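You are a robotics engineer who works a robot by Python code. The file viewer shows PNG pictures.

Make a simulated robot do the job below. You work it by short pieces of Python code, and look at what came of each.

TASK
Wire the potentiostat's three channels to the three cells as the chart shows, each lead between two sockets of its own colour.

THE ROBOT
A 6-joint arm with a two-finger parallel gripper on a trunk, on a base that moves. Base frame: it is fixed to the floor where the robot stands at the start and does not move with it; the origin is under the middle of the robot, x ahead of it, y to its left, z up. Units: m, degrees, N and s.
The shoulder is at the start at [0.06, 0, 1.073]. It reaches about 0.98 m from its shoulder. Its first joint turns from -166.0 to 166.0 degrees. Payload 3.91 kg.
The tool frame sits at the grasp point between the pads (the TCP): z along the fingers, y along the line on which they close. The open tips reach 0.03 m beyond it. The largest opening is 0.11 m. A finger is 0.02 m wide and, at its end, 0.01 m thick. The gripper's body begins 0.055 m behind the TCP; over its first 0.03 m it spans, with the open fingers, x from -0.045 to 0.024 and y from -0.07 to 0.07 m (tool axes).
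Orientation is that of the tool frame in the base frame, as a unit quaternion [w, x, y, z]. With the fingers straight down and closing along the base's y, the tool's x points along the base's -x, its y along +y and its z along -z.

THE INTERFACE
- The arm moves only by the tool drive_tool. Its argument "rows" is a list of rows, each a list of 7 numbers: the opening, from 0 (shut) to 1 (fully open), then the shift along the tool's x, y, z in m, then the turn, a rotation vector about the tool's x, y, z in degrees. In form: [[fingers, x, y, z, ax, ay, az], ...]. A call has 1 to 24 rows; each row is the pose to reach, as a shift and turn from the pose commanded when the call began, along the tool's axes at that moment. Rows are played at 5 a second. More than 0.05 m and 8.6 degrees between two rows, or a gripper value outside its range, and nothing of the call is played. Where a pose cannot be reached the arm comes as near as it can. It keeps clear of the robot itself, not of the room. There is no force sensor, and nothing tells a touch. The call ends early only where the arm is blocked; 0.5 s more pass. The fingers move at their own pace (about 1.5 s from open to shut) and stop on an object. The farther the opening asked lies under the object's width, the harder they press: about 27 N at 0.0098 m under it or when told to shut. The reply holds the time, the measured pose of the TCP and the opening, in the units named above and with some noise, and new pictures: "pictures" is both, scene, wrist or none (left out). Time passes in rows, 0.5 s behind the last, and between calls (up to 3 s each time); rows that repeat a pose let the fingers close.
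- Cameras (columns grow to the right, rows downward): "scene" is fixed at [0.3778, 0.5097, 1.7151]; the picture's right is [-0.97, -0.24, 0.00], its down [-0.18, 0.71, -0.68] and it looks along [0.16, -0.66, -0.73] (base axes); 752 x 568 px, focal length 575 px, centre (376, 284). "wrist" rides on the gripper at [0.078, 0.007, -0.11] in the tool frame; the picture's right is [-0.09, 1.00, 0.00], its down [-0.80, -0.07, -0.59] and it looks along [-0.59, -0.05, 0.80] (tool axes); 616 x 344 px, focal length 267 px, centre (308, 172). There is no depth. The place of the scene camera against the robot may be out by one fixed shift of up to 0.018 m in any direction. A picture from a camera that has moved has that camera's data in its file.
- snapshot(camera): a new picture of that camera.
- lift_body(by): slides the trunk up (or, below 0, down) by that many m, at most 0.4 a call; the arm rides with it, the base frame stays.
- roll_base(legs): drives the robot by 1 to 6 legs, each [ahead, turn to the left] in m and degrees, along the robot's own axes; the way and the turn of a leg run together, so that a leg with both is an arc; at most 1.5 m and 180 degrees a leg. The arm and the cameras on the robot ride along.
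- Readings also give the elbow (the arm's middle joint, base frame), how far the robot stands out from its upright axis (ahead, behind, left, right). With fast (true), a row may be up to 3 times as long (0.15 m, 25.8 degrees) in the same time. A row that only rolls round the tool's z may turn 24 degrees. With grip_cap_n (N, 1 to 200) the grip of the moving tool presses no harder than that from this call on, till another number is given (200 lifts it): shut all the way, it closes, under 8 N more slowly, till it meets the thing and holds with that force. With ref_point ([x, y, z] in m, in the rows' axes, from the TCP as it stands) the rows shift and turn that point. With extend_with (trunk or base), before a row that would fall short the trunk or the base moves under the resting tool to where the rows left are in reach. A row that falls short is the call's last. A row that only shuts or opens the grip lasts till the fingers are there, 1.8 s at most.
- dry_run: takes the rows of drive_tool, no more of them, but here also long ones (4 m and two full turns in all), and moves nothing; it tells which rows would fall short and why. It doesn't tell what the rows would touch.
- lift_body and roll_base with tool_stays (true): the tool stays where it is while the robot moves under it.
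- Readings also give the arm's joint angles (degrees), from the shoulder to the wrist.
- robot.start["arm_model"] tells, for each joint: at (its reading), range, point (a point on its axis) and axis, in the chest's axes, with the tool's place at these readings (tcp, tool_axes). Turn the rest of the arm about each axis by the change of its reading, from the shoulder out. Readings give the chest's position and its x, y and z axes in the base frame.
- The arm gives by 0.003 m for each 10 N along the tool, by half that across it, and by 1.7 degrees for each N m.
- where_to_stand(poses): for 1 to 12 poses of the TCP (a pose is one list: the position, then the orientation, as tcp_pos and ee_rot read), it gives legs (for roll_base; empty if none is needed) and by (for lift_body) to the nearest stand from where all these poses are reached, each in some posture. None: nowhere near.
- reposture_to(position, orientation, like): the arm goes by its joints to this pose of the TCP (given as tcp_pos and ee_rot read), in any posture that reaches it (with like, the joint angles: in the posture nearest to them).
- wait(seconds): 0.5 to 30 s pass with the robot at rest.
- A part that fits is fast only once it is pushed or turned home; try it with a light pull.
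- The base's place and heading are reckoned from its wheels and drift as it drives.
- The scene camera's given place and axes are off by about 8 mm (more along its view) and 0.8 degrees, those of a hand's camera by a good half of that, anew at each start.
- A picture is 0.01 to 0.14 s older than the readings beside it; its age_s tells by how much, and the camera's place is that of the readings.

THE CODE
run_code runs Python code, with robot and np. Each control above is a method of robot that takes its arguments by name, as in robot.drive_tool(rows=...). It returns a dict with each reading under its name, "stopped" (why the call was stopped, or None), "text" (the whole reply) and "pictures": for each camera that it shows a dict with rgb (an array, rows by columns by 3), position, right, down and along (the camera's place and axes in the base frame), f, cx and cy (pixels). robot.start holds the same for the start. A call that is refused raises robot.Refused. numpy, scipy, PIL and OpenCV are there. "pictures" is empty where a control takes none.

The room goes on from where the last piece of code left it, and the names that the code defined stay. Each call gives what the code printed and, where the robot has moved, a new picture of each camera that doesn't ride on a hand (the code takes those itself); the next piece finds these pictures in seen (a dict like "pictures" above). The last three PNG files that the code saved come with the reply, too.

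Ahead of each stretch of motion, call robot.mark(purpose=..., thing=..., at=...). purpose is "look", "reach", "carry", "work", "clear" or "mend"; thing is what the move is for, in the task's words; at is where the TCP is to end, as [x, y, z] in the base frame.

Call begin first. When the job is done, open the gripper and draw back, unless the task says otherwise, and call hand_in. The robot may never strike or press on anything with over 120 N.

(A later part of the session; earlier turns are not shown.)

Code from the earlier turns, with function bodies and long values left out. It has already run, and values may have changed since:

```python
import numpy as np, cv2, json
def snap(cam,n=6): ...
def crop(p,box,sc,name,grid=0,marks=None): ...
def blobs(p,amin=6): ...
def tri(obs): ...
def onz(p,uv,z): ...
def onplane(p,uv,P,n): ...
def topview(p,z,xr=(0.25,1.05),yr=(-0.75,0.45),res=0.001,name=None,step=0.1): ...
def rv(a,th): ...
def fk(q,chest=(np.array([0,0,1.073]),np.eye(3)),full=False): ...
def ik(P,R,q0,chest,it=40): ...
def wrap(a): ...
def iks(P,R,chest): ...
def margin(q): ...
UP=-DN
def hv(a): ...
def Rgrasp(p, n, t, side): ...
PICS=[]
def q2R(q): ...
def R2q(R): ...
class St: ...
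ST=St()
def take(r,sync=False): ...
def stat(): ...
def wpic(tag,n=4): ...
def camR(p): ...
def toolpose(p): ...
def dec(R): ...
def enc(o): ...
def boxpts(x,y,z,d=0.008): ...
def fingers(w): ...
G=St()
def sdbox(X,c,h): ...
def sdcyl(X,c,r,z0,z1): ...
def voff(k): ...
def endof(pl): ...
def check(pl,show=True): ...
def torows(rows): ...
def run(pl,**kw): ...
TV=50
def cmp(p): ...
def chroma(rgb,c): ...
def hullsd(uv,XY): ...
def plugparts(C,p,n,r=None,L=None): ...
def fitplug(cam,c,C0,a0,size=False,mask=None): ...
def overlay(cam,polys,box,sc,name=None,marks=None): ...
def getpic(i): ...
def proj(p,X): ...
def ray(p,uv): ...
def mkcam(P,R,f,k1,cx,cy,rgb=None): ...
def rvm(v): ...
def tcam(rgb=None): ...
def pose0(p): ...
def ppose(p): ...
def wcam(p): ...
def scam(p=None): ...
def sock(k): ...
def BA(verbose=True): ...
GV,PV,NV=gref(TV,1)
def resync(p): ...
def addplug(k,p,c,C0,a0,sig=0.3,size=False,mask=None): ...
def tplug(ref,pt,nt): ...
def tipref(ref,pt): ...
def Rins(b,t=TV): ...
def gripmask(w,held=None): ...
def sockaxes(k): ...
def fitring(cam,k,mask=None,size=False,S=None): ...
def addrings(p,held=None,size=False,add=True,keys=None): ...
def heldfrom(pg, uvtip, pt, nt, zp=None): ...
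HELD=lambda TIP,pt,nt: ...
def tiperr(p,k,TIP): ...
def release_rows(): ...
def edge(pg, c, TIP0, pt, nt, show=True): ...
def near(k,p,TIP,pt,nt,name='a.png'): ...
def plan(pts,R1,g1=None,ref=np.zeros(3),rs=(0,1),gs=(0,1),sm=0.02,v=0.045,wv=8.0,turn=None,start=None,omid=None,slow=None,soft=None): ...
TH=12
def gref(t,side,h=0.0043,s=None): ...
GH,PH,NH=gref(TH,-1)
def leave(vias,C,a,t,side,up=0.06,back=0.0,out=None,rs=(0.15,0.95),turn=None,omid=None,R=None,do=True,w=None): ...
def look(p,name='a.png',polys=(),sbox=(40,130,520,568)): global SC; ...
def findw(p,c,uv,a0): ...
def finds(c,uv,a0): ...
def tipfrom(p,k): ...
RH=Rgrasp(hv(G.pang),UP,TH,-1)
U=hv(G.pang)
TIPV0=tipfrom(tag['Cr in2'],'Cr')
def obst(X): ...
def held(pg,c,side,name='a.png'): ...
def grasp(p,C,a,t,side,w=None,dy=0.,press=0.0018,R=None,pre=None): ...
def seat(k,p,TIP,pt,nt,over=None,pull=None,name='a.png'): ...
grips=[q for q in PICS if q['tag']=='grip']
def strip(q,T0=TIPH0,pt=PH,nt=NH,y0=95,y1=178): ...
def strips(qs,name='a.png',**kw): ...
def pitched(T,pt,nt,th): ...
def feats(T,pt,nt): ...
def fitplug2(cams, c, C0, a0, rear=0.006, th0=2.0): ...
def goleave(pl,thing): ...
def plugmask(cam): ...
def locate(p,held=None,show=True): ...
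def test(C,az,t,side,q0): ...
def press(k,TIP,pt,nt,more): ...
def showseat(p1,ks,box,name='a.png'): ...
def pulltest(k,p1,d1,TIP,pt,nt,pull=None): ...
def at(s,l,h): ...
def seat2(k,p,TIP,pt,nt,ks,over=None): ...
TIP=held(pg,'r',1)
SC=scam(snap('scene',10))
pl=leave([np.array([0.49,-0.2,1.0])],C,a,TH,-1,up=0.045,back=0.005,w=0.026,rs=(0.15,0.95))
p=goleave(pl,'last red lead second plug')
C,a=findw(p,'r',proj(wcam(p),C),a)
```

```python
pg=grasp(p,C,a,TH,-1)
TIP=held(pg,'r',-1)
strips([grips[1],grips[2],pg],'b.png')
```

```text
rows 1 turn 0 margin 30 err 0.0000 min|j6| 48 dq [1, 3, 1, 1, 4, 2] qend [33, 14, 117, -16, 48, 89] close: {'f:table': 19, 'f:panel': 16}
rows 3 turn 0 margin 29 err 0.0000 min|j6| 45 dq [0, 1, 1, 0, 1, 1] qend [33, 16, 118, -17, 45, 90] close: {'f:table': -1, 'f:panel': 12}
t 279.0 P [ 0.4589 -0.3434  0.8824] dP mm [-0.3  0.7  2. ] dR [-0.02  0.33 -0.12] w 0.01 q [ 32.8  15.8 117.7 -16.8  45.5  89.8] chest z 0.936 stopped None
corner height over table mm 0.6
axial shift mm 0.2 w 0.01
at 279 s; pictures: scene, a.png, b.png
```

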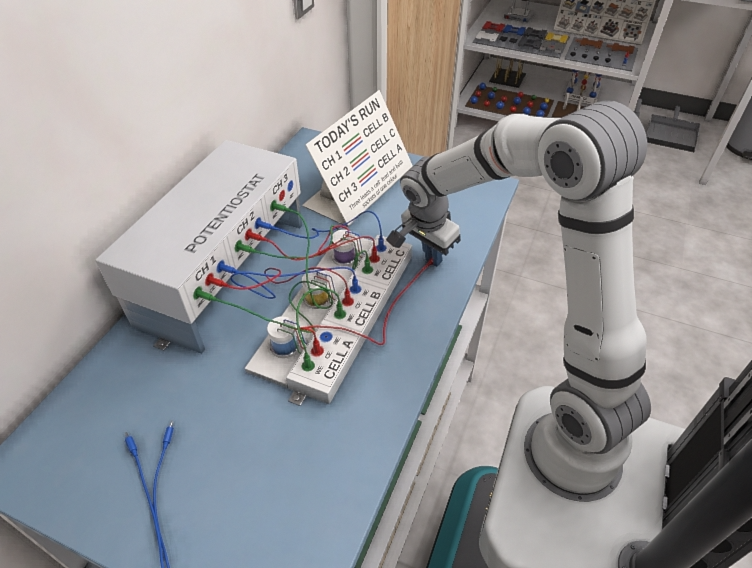

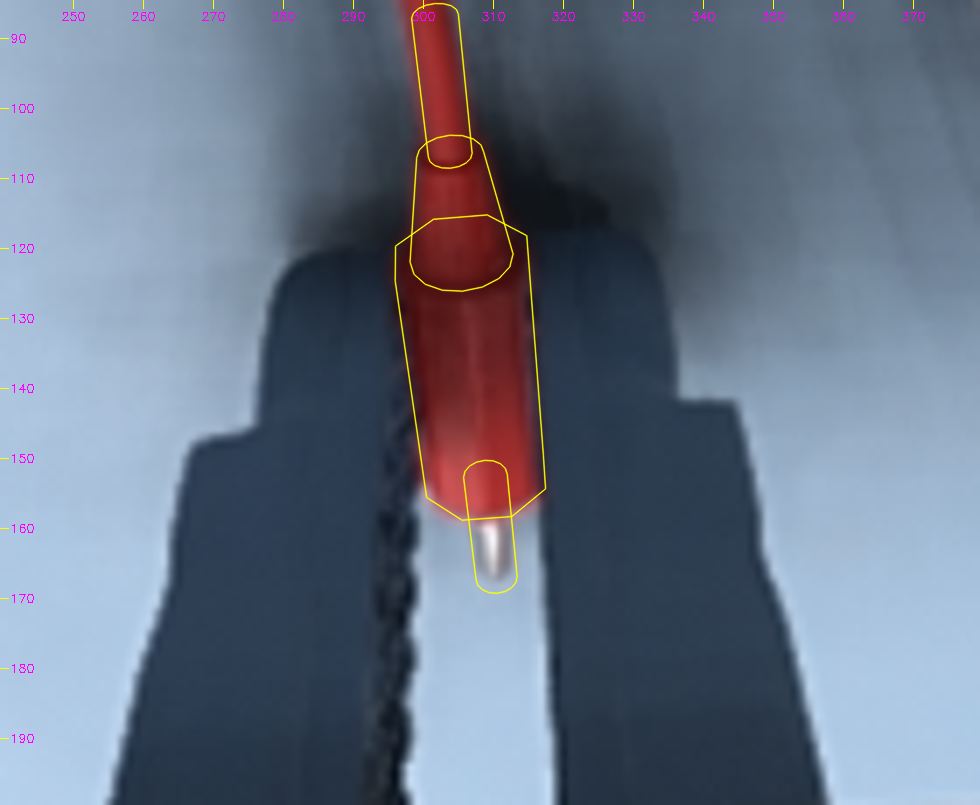

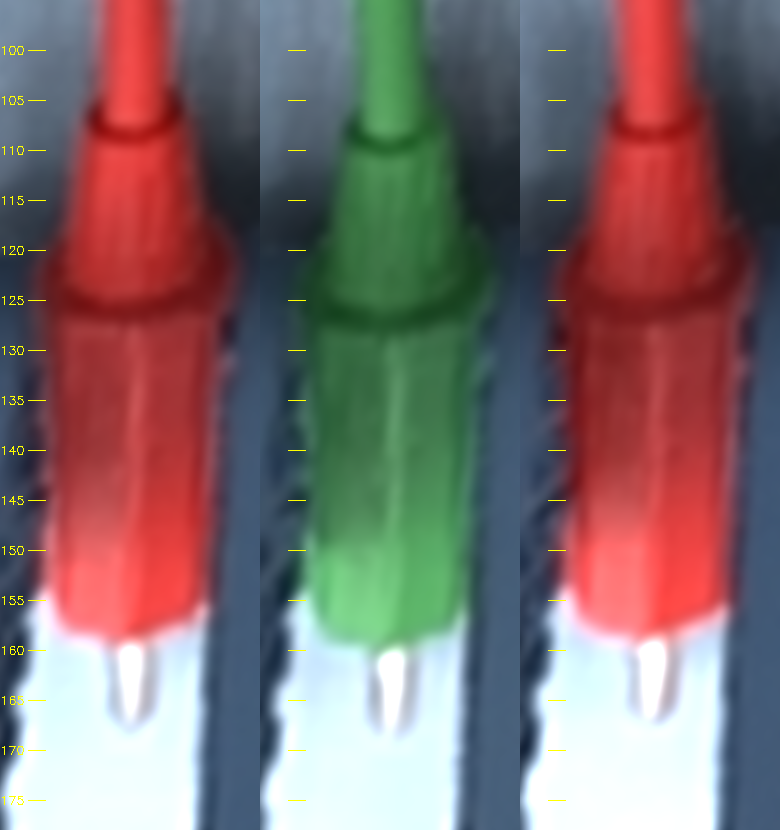

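```python
S=sock('3r');here=ST.CP+ST.CR@TIP;print(S,here)
pl=plan([here+UP*0.09+hv(80)*0.025,np.array([0.515,-0.27,1.17]),np.array([0.66,-0.21,1.225]),np.array([0.785,-0.23,1.16]),S-U*0.025+UP*0.07,S-U*0.033+UP*0.01,S-U*0.025,S-U*0.005],RH,ref=TIP,rs=(0.1,0.7),sm=0.018,slow=0.008,soft=0.015);check(pl)
A0=sock('Ar')+UP*0.036
for r in pl['rows']: print(np.round(r[0]+r[1]@TIP,3),round(np.linalg.norm(r[0]+r[1]@(TIP-PH*0.05)-A0),3),end='; ')
```

```text
[ 0.7687 -0.3286  0.9847] [ 0.4426 -0.3733  0.8539]
rows 24 turn 0 margin 19 err 0.0000 min|j6| 47 dq [3, 6, 8, 2, 7, 8] qend [20, 32, 70, 4, 66, -21] close: {'f:table': 18, 'f:pot': 22, 'f:plugs': 19}
[ 0.443 -0.368  0.873] 0.318; [ 0.445 -0.36   0.904] 0.307; [ 0.449 -0.348  0.945] 0.295; [ 0.46  -0.334  0.986] 0.285; [ 0.471 -0.32   1.025] 0.281; [ 0.482 -0.308  1.06 ] 0.285; [ 0.491 -0.297  1.092] 0.293; [ 0.501 -0.287  1.122] 0.305; [ 0.51  -0.276  1.151] 0.319; [ 0.527 -0.266  1.172] 0.327; [ 0.553 -0.254  1.184] 0.327; [ 0.581 -0.243  1.195] 0.326; [ 0.61  -0.231  1.206] 0.328; [ 0.641 -0.218  1.217] 0.332; [ 0.674 -0.213  1.216] 0.33; [ 0.711 -0.218  1.199] 0.322; [ 0.75  -0.224  1.178] 0.318; [ 0.778 -0.239  1.151] 0.315; [ 0.769 -0.267  1.119] 0.307; [ 0.757 -0.295  1.087] 0.305; [ 0.745 -0.32   1.052] 0.305; [ 0.74  -0.323  1.009] 0.291; [ 0.753 -0.326  0.988] 0.292; [ 0.764 -0.328  0.985] 0.296;
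at 279 s; pictures: none, as the robot has not moved
```

```python
robot.mark(purpose='carry',thing='last red lead second plug to CH 3 CE socket',at=pl['rows'][-1][0].tolist())
run(pl);p=wpic('pre 3r');near('3r',p,TIP,PH,NH)
```

```text
t 284.3 P [ 0.7309 -0.3227  1.0114] dP mm [ 0.2 -0.9  0.2] dR [-0.07  0.02 -0.19] w 0.01 q [ 20.3  32.2  70.    4.2  66.5 -20.4] chest z 0.936 stopped None
pre 3r d [ 0.5  0.   0.6  0.1 -0.1 -0.1] {'2g': [-0.0, 0.1], '2r': [-0.0, 0.1], '2b': [0.0, -0.0]}
tip-socket mm: along row -0.28, across 0.99, off face 4.08
at 284 s; pictures: scene, a.png
```

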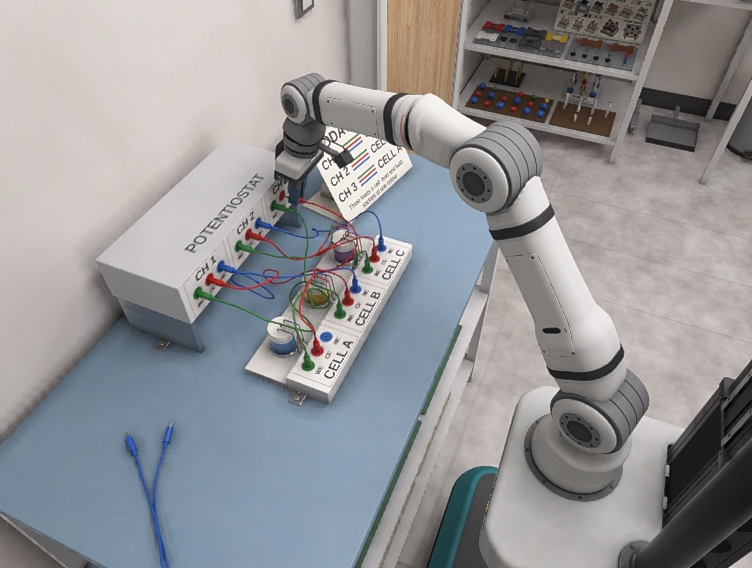

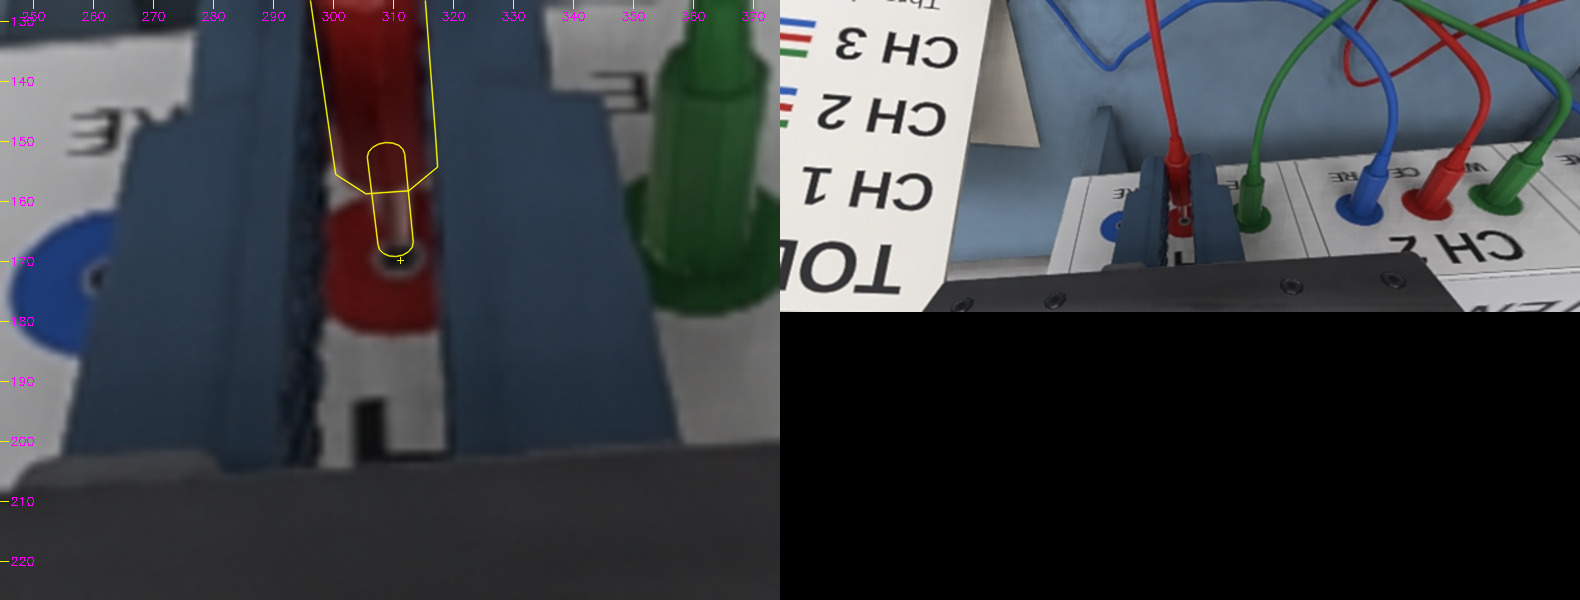

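```python
p1,d1=seat2('3r',p,TIP,PH,NH,('3r','3g'))
SC=scam(snap('scene',16))
Cb1,ab1=finds('b',(130,443),-40);Cb2,ab2=finds('b',(168,433),-80)
crop(SC,(100,410,230,568),7,'s.png',20)
q=[q for q in PICS if q['tag']=='pre last green lead second plug'][0]
crop(q,(0,40,160,250),5,'b.png',20)
```

```text
t 286.2 P [ 0.7484 -0.3243  1.0133] dP mm [-5.2  1.5  2.1] dR [ 0.08  0.58 -0.07] w 0.01 q [ 19.7  35.6  64.4   3.9  69.4 -19.5] chest z 0.9352 stopped None
tip-socket mm: along row 0.23, across 1.08, off face -12.69
t 286.8 P [ 0.7485 -0.3244  1.0134] dP mm [-7.5  1.9  2.2] dR [ 0.23  0.8  -0.18] w 0.01 q [ 19.7  35.9  63.7   3.8  70.  -19.4] chest z 0.9354 stopped None
tip-socket mm: along row 0.19, across 1.08, off face -12.68
NOT HOME
scene [0.8587 0.1757 0.8554] -43.1 0.979
scene [0.8091 0.1479 0.8554] -77.4 0.949
at 287 s; pictures: scene, a.png, s.png, b.png
```

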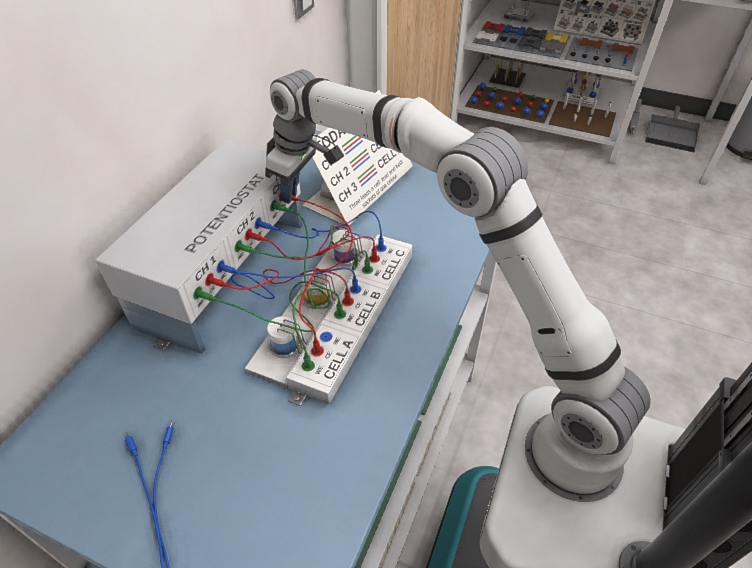

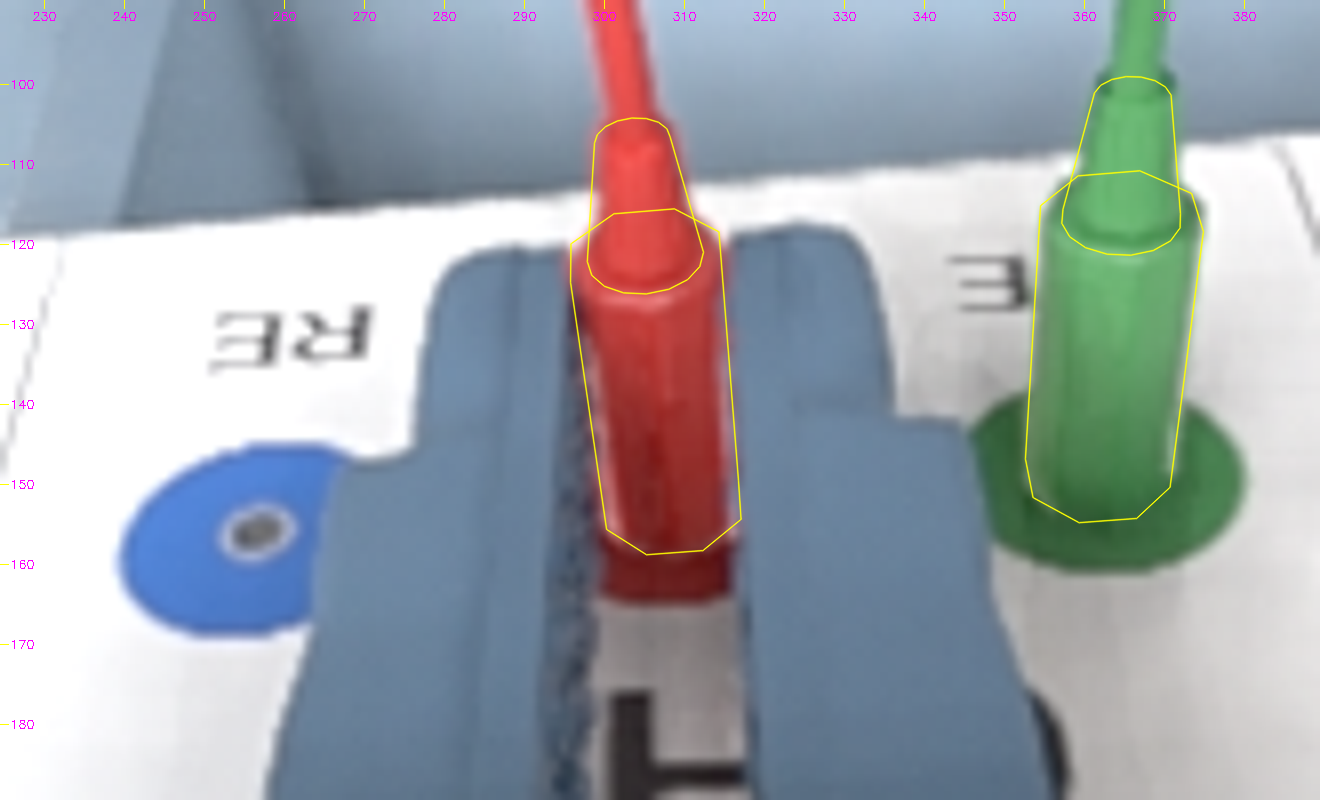

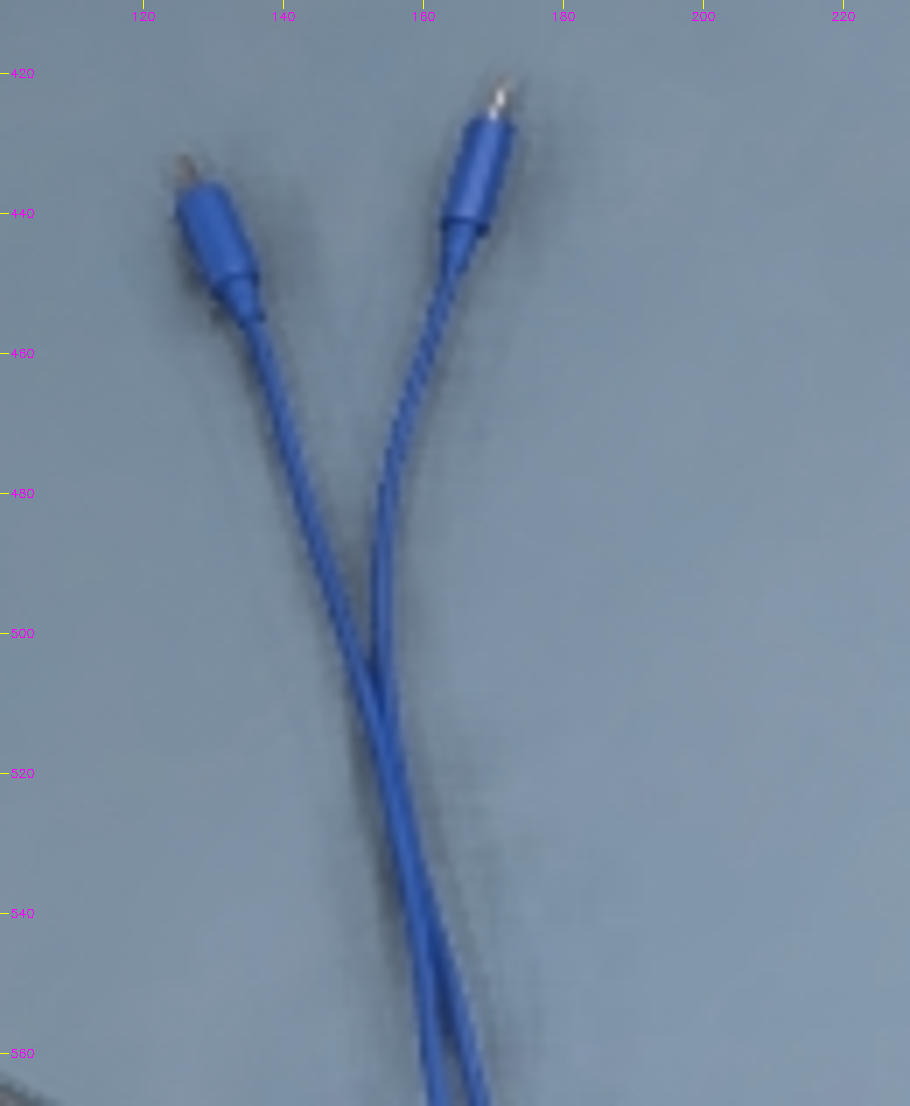

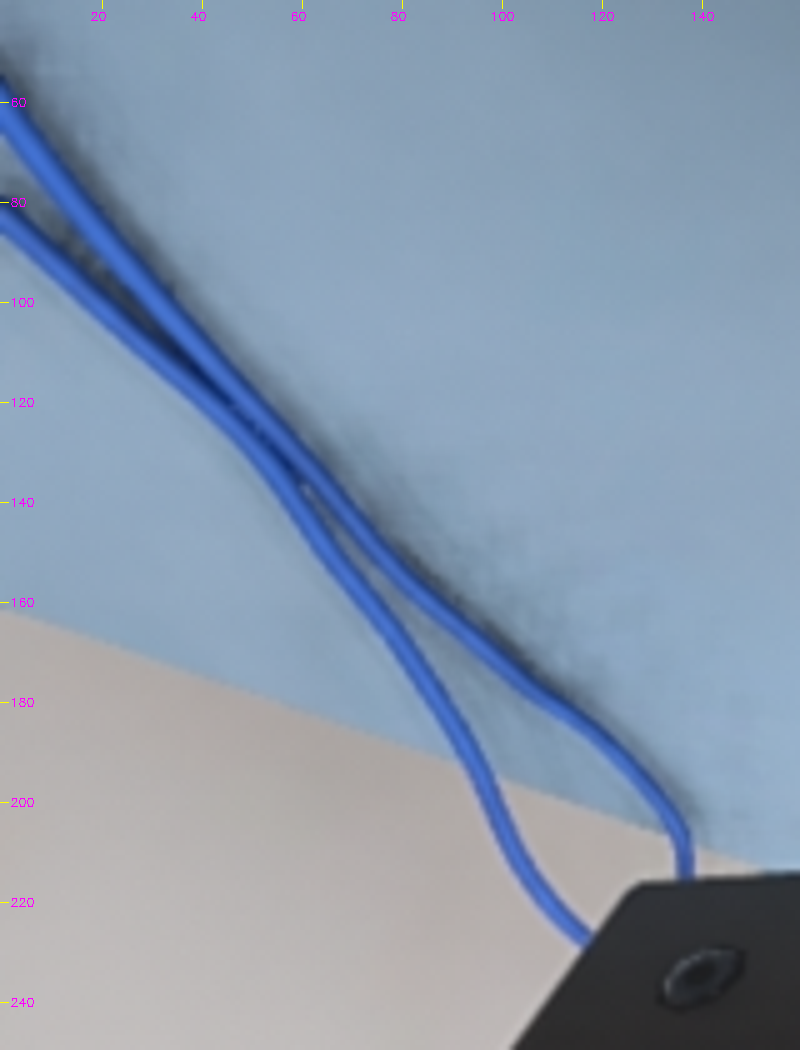

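```python
p2=pulltest('3r',p1,d1,TIP,PH,NH);showseat(p2,('3r','3g'),(225,90,390,190))
for C_,a_ in ((Cb1,ab1),(Cb2,ab2)):
    test(C_,round(a_),TV,1,[-20,40,90,-60,50,-10]);test(C_,round(a_),TH,-1,[-20,40,70,0,60,60])
print(sock('Ab'),sock('3b'))
```

```text
t 287.4 P [ 0.7479 -0.3241  1.0128] dP mm [0.8 0.6 1.6] dR [-0.22 -0.32 -0.21] w 0.01 q [ 19.8  34.5  66.1   4.1  67.6 -19.7] chest z 0.936 stopped None
tip-socket mm: along row 0.12, across 1.15, off face -12.58
SEATED
[0.859 0.176 0.855] -43 50 1 [-37  48  75 -61  56 -73] m 59 e 0.0000 {}
[0.859 0.176 0.855] -43 12 -1 [-27  52  54 -11  68  65] m 47 e 0.0000 {}
[0.809 0.148 0.855] -77 50 1 [-37  55  60 -48  85 -61] m 30 e 0.0000 {}
[0.809 0.148 0.855] -77 12 -1 [-27  47  64 -13  70 100] m 45 e 0.0000 {}
[ 0.6098 -0.0808  0.8851] [ 0.7628 -0.3621  0.9847]
at 287 s; pictures: scene, a.png
```

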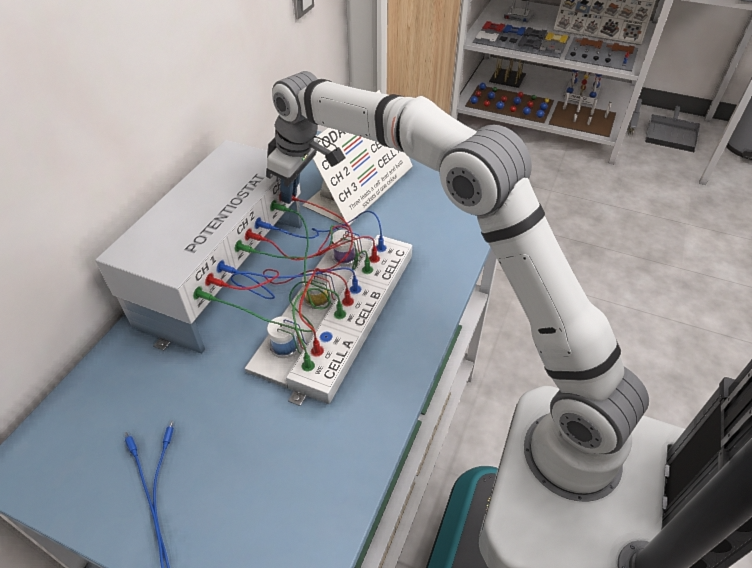

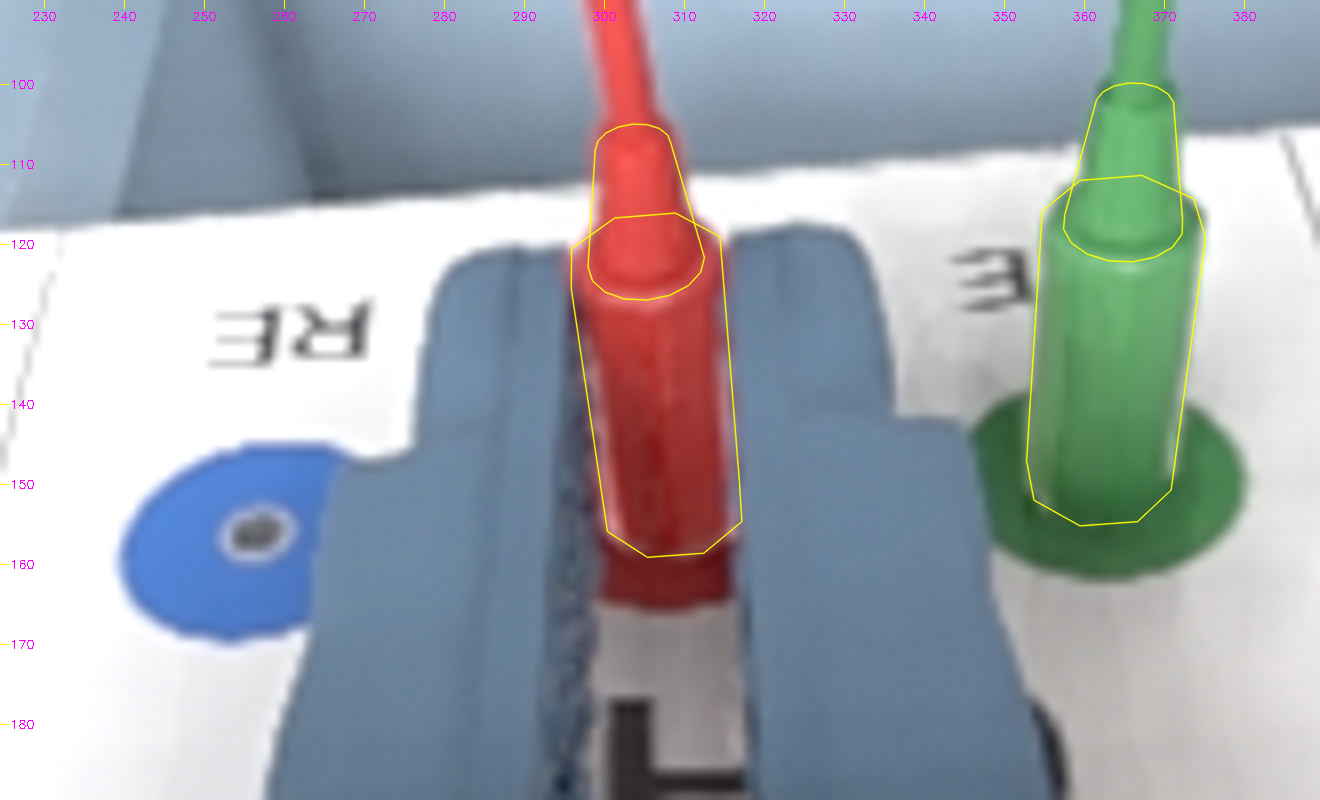

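```python
C,a=Cb2,ab2
pl=leave([np.array([0.73,-0.1,1.07]),np.array([0.78,0.08,1.03])],C,a,TV,1,up=0.04,back=0.008,out=UP*0.055-U*0.02,w=0.026,rs=(0.2,0.97))
for r,q in zip(pl['rows'],pl['Q']): print(np.round(r[0],3),np.round(q).astype(int))
R=Rgrasp(hv(a),UP,TV,1);ref=gref(TV,1)[0];P=C-R@ref;q,e=ik(P,R,pl['Q'][-1],ST.chest);print(q)
S=sock('Ab');here=P+R@TIPV0
for b in (-26,10):
    pl2=plan([here+UP*0.06,np.array([0.68,0.07,1.0]),np.array([0.60,-0.03,1.02]),S+UP*0.08-hv(G.ang)*0.008,S+UP*0.04,S+UP*0.005],Rins(b),ref=TIPV0,rs=(0.05,0.75),sm=0.015,slow=0.008,soft=0.015,start=(P,R,0.09,q));print(b,end=' ');check(pl2)
```

```text
rows 21 turn 0 margin 26 err 0.0000 min|j6| 69 dq [5, 5, 4, 4, 3, 5] qend [-38, 53, 57, -47, 89, -64] close: {'f:pot': 12, 'f:plugs': 9}
[ 0.741 -0.323  1.029] [ 20  33  66   4  70 -20]
[ 0.731 -0.316  1.057] [ 20  31  65   4  73 -20]
[ 0.726 -0.278  1.072] [ 17  27  69   3  72 -16]
[ 0.724 -0.235  1.078] [ 13  24  73   1  71 -15]
[ 0.723 -0.196  1.084] [  8  21  77  -3  69 -16]
[ 0.722 -0.163  1.088] [  4  19  79  -7  69 -17]
[ 0.721 -0.133  1.092] [ -1  18  80 -11  69 -19]
[ 0.722 -0.105  1.095] [ -5  18  81 -15  69 -21]
[ 0.725 -0.079  1.093] [ -9  18  81 -18  70 -23]
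[ 0.731 -0.054  1.089] [-12  19  80 -22  71 -25]
[ 0.738 -0.029  1.083] [-16  21  79 -26  72 -28]
[ 0.745 -0.005  1.078] [-19  23  78 -29  74 -31]
[0.752 0.02  1.072] [-22  25  76 -32  76 -34]
[0.759 0.044 1.067] [-25  28  73 -34  79 -38]
[0.766 0.069 1.06 ] [-28  31  70 -37  82 -43]
[0.773 0.092 1.049] [-30  34  67 -39  84 -47]
[0.779 0.11  1.029] [-32  37  66 -41  85 -52]
[0.785 0.126 1.002] [-34  41  65 -44  86 -56]
[0.792 0.144 0.972] [-36  45  63 -46  87 -60]
[0.799 0.165 0.936] [-37  51  59 -47  89 -64]
[0.803 0.175 0.918] [-38  53  57 -47  89 -64]
[-37.438   55.2858  59.8759 -47.7102  85.1802 -60.8683]
-26 rows 24 turn 0 margin 10 err 0.0000 min|j6| 18 dq [5, 4, 6, 12, 7, 12] qend [-9, 0, 137, -70, 18, 89] close: {'f:table': 20, 'f:panel': 21, 'f:plugs': 12}
10 rows 21 turn 0 margin 10 err 0.0000 min|j6| 18 dq [7, 6, 7, 18, 5, 16] qend [8, 0, 137, 69, 18, -90] close: {'f:table': 20, 'f:panel': 21, 'f:plugs': 13}
at 287 s; pictures: none, as the robot has not moved
```

```python
p=goleave(pl,'last blue lead plug')
C,a=findw(p,'b',proj(wcam(p),C),a)
look(p,'a.png',plugparts(C,hv(a),UP)[:1])
```

```text
t 289.2 P [ 0.7241 -0.2782  1.0742] dP mm [-1.9 -0.7  1.9] dR [-0.07  0.14 -0.08] w 0.0258 q [ 16.9  26.9  69.2   3.3  72.3 -16.3] chest z 0.936 stopped None
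t 293.3 P [0.7991 0.1759 0.9174] dP mm [-3.9  0.8 -0.3] dR [-0.05 -0.12 -0.38] w 0.0258 q [-38.2  53.4  57.2 -47.4  89.  -63.5] chest z 0.936 stopped None
wrist [0.8084 0.1483 0.8554] -77.8 0.908
at 293 s; pictures: scene, a.png, s.png
```

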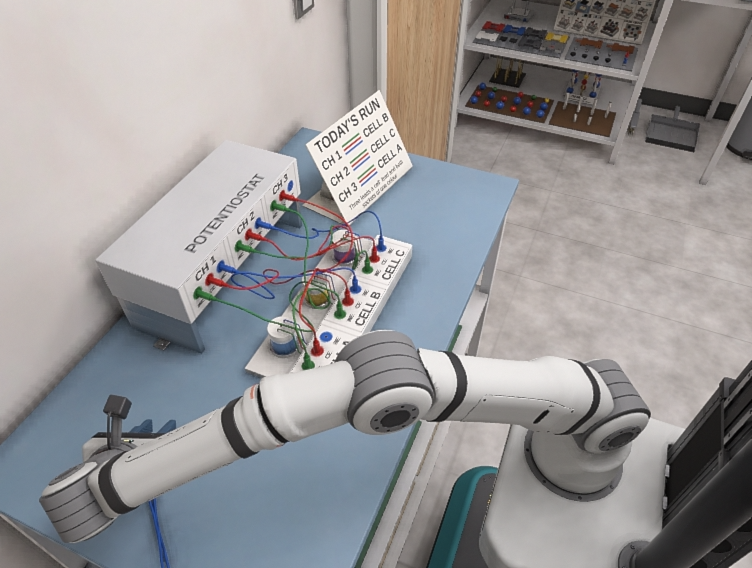

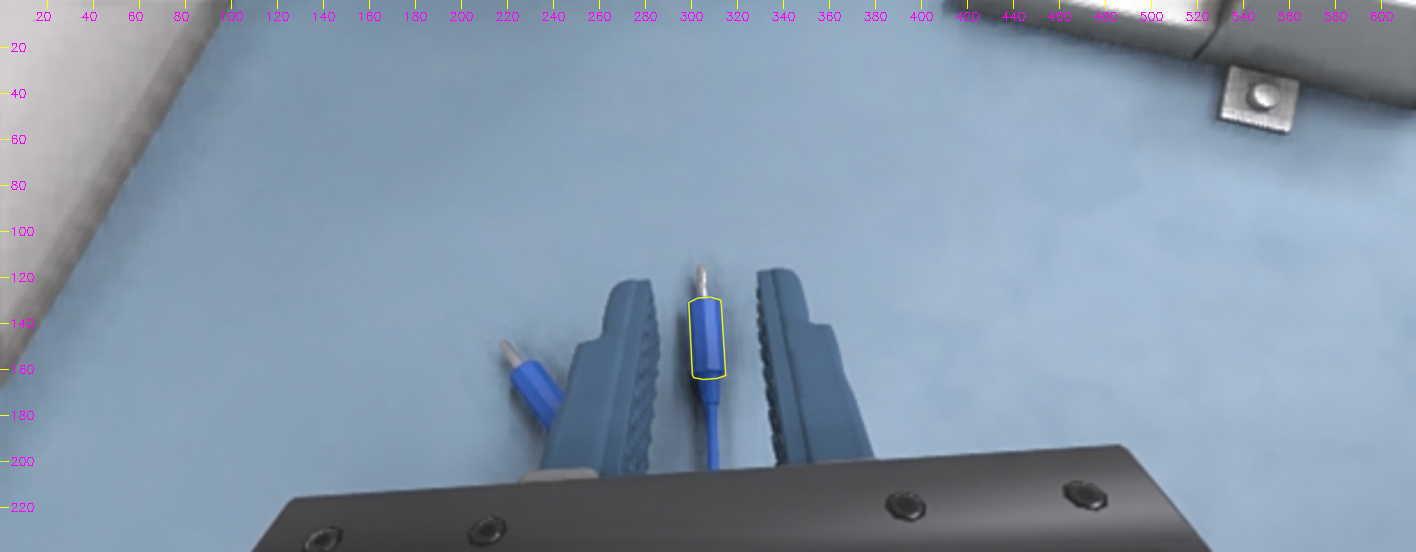

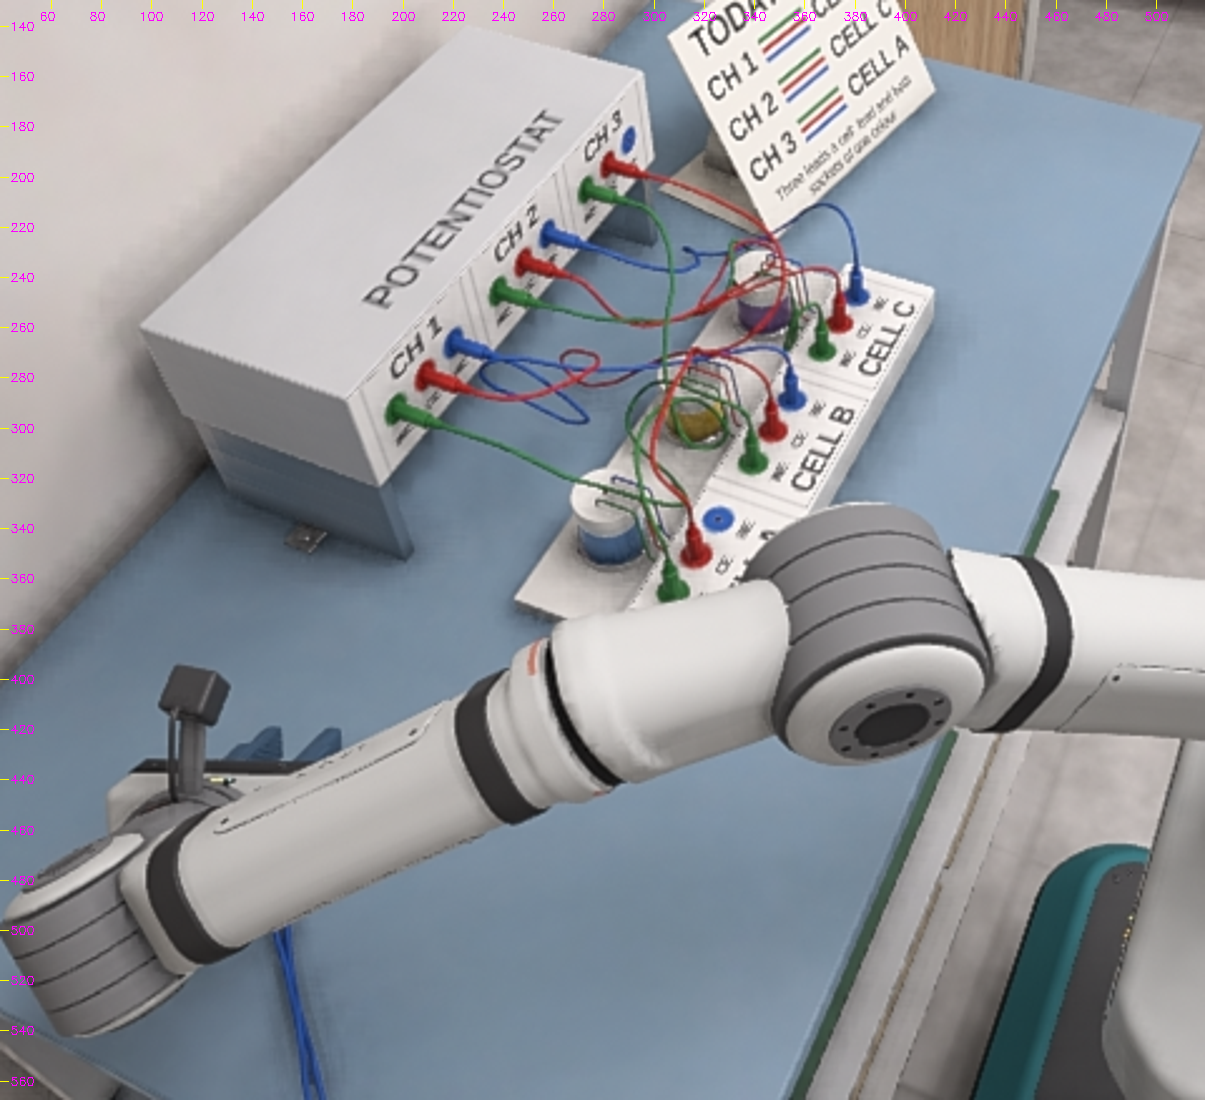

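```python
pg=grasp(p,C,a,TV,1)
TIP=held(pg,'b',1)
strips([PICS[4],grips[0],pg],'b.png',T0=TIPV0,pt=PV,nt=NV,y0=95,y1=185)
```

```text
rows 1 turn 0 margin 28 err 0.0000 min|j6| 87 dq [1, 1, 1, 0, 2, 1] qend [-37, 55, 58, -47, 87, -63] close: {'f:table': 19}
rows 3 turn 0 margin 28 err 0.0000 min|j6| 86 dq [0, 1, 0, 0, 1, 1] qend [-37, 56, 59, -48, 86, -61] close: {'f:table': -1}
t 295.1 P [0.8068 0.1672 0.8769] dP mm [-0.6  0.4  0.8] dR [-0.16  0.16  0.07] w 0.0097 q [-37.3  56.   58.5 -47.7  86.  -61.4] chest z 0.936 stopped None
corner height over table mm 0.6
axial shift mm 1.2 w 0.0097
at 295 s; pictures: scene, a.png, b.png
```

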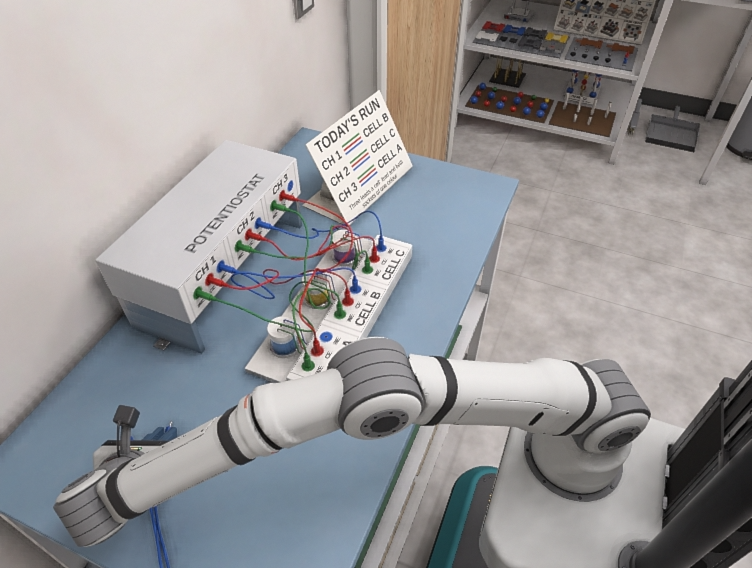

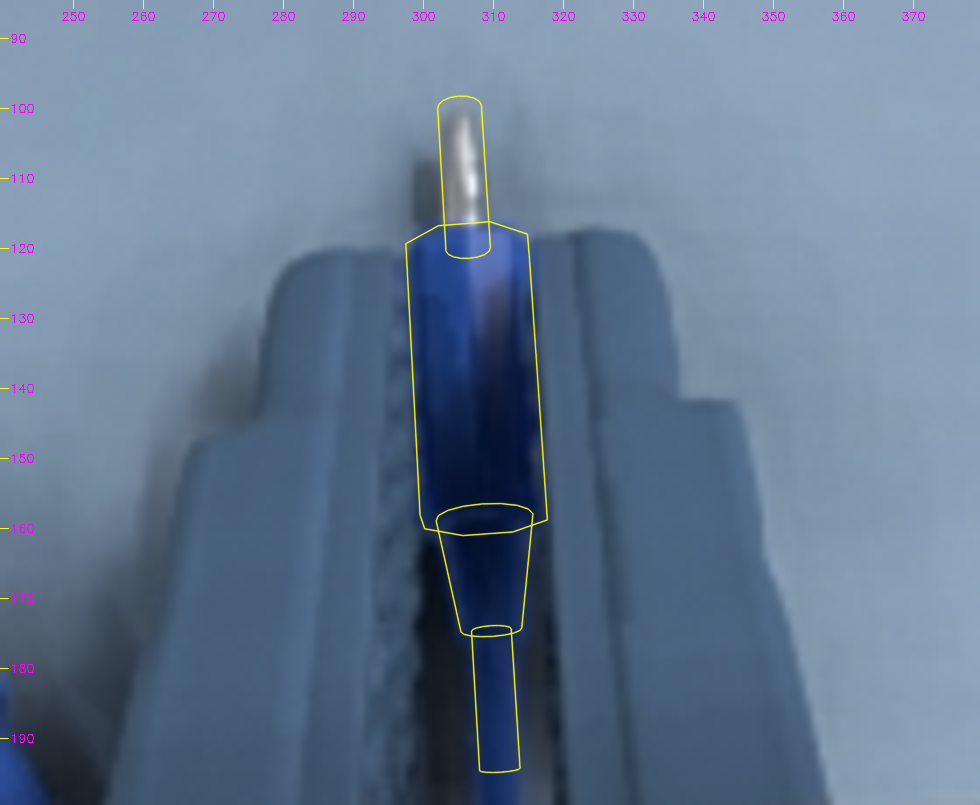

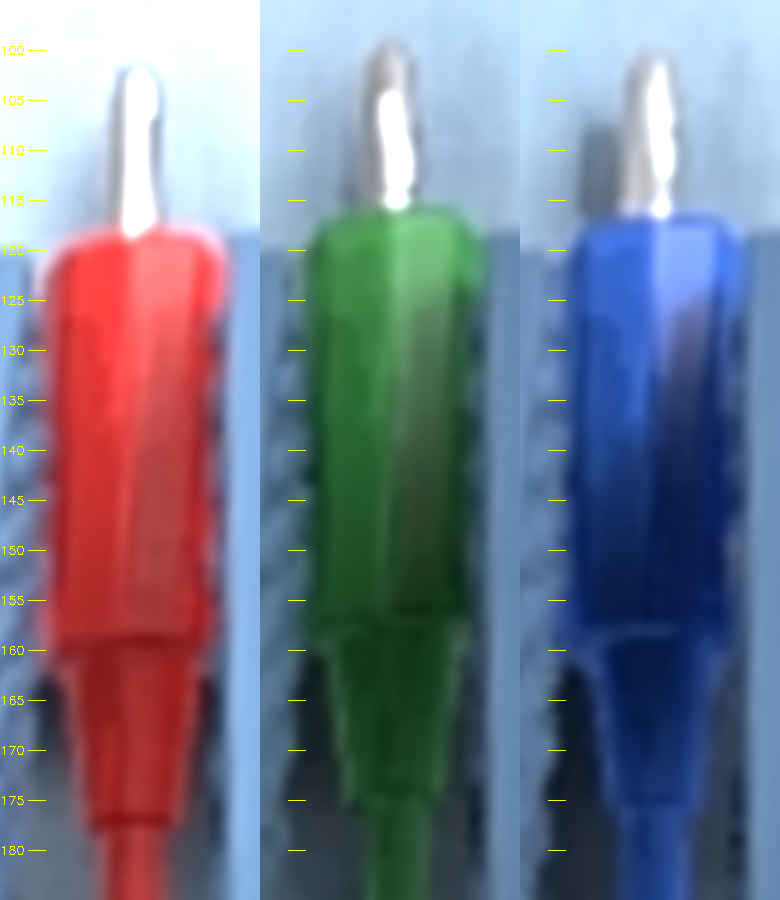

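```python
tc=tcam();rd=(TIP-PV*0.02)-tc['position'];rd/=np.linalg.norm(rd);TIP=TIP+rd*0.0005
S=sock('Ab');here=ST.CP+ST.CR@TIP
pl=plan([here+UP*0.06,np.array([0.68,0.07,0.985]),np.array([0.595,-0.02,0.99]),S+UP*0.085-hv(G.ang)*0.015,S+UP*0.04,S+UP*0.005],Rins(10),ref=TIP,rs=(0.05,0.72),sm=0.015,slow=0.008,soft=0.015);check(pl)
for r in pl['rows']: print(np.round(r[0]+r[1]@TIP,3),end=' ')
robot.mark(purpose='carry',thing='last blue lead plug to CELL A RE socket',at=pl['rows'][-1][0].tolist())
run(pl);p=wpic('pre Ab');near('Ab',p,TIP,PV,NV)
```

```text
rows 22 turn 0 margin 10 err 0.0000 min|j6| 18 dq [8, 6, 7, 17, 5, 17] qend [8, 0, 137, 69, 18, -89] close: {'f:table': 18, 'f:panel': 23, 'f:plugs': 18}
[0.817 0.121 0.872] [0.816 0.12  0.898] [0.807 0.117 0.917] [0.79  0.111 0.927] [0.774 0.105 0.936] [0.758 0.099 0.944] [0.744 0.093 0.952] [0.729 0.088 0.96 ] [0.715 0.083 0.967] [0.701 0.077 0.974] [0.687 0.071 0.981] [0.674 0.062 0.984] [0.661 0.05  0.986] [0.648 0.037 0.987] [0.635 0.022 0.988] [0.62  0.006 0.989] [ 0.604 -0.012  0.989] [ 0.595 -0.044  0.982] [ 0.599 -0.077  0.958] [ 0.608 -0.081  0.921] [ 0.61  -0.081  0.901] [ 0.61  -0.081  0.89 ] t 300.0 P [ 0.5848 -0.0837  0.9382] dP mm [-2.8  1.   0.8] dR [-0.11  0.21 -0.02] w 0.0097 q [  8.1  -0.6 136.7  67.2  18.4 -87.5] chest z 0.9355 stopped None
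pre Ab d [ 0.8 -0.7  0.  -0.4  0.   0.1] {'Ag': [-0.0, -0.2], 'Ar': [-0.2, -0.1], 'Ab': [-0.0, 0.0], 'Bg': [0.1, -0.0], 'Br': [0.0, 0.1], 'Bb': [-0.0, 0.1]}
tip-socket mm: along row 0.22, across -2.14, off face 5.60
at 300 s; pictures: scene, a.png
```

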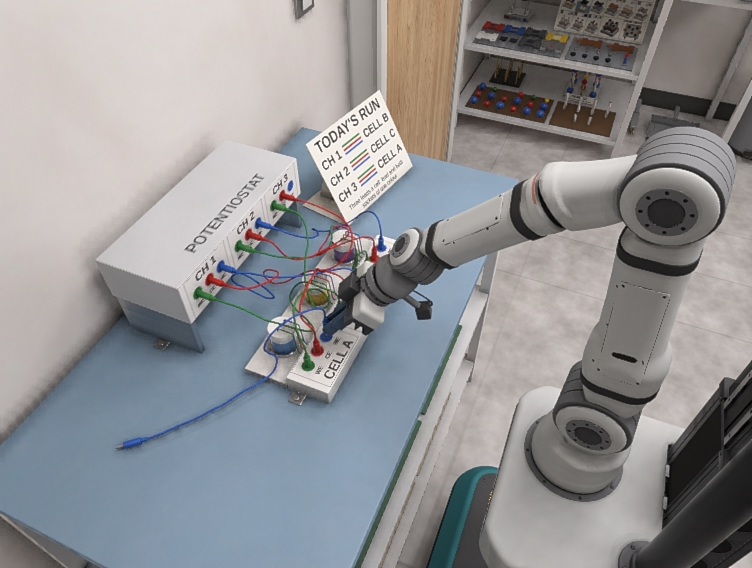

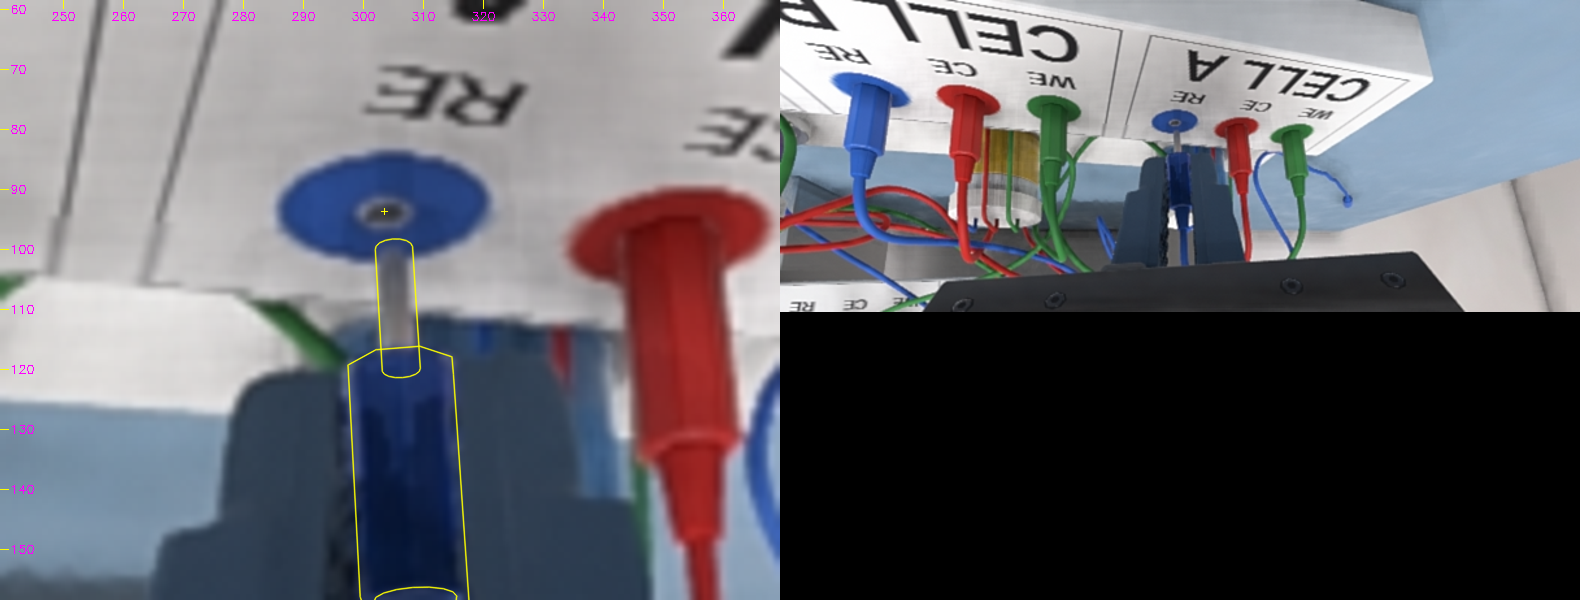

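```python
p1,d1=seat2('Ab',p,TIP,PV,NV,('Ab','Ar'))
SC=scam(snap('scene',12))
C,a=finds('b',(132,443),33)
crop(SC,(100,260,380,470),5,'s.png',20)
```

```text
t 302.0 P [ 0.5885 -0.0855  0.9177] dP mm [ 0.8 -0.8  4.7] dR [-0.06 -0.4  -0.02] w 0.0097 q [   8.2    2.1  138.    81.3   17.4 -102.2] chest z 0.9356 stopped None
tip-socket mm: along row 0.33, across 0.41, off face -14.28
t 302.7 P [ 0.5889 -0.0855  0.918 ] dP mm [ 1.2 -0.8 -1.7] dR [-0.    0.22  0.02] w 0.0097 q [  8.    1.9 137.7  77.7  17.3 -98.5] chest z 0.9353 stopped None
tip-socket mm: along row 0.29, across 0.32, off face -14.18
SEATED
scene [0.8581 0.1723 0.8554] 32.2 0.974
at 303 s; pictures: scene, a.png, s.png
```

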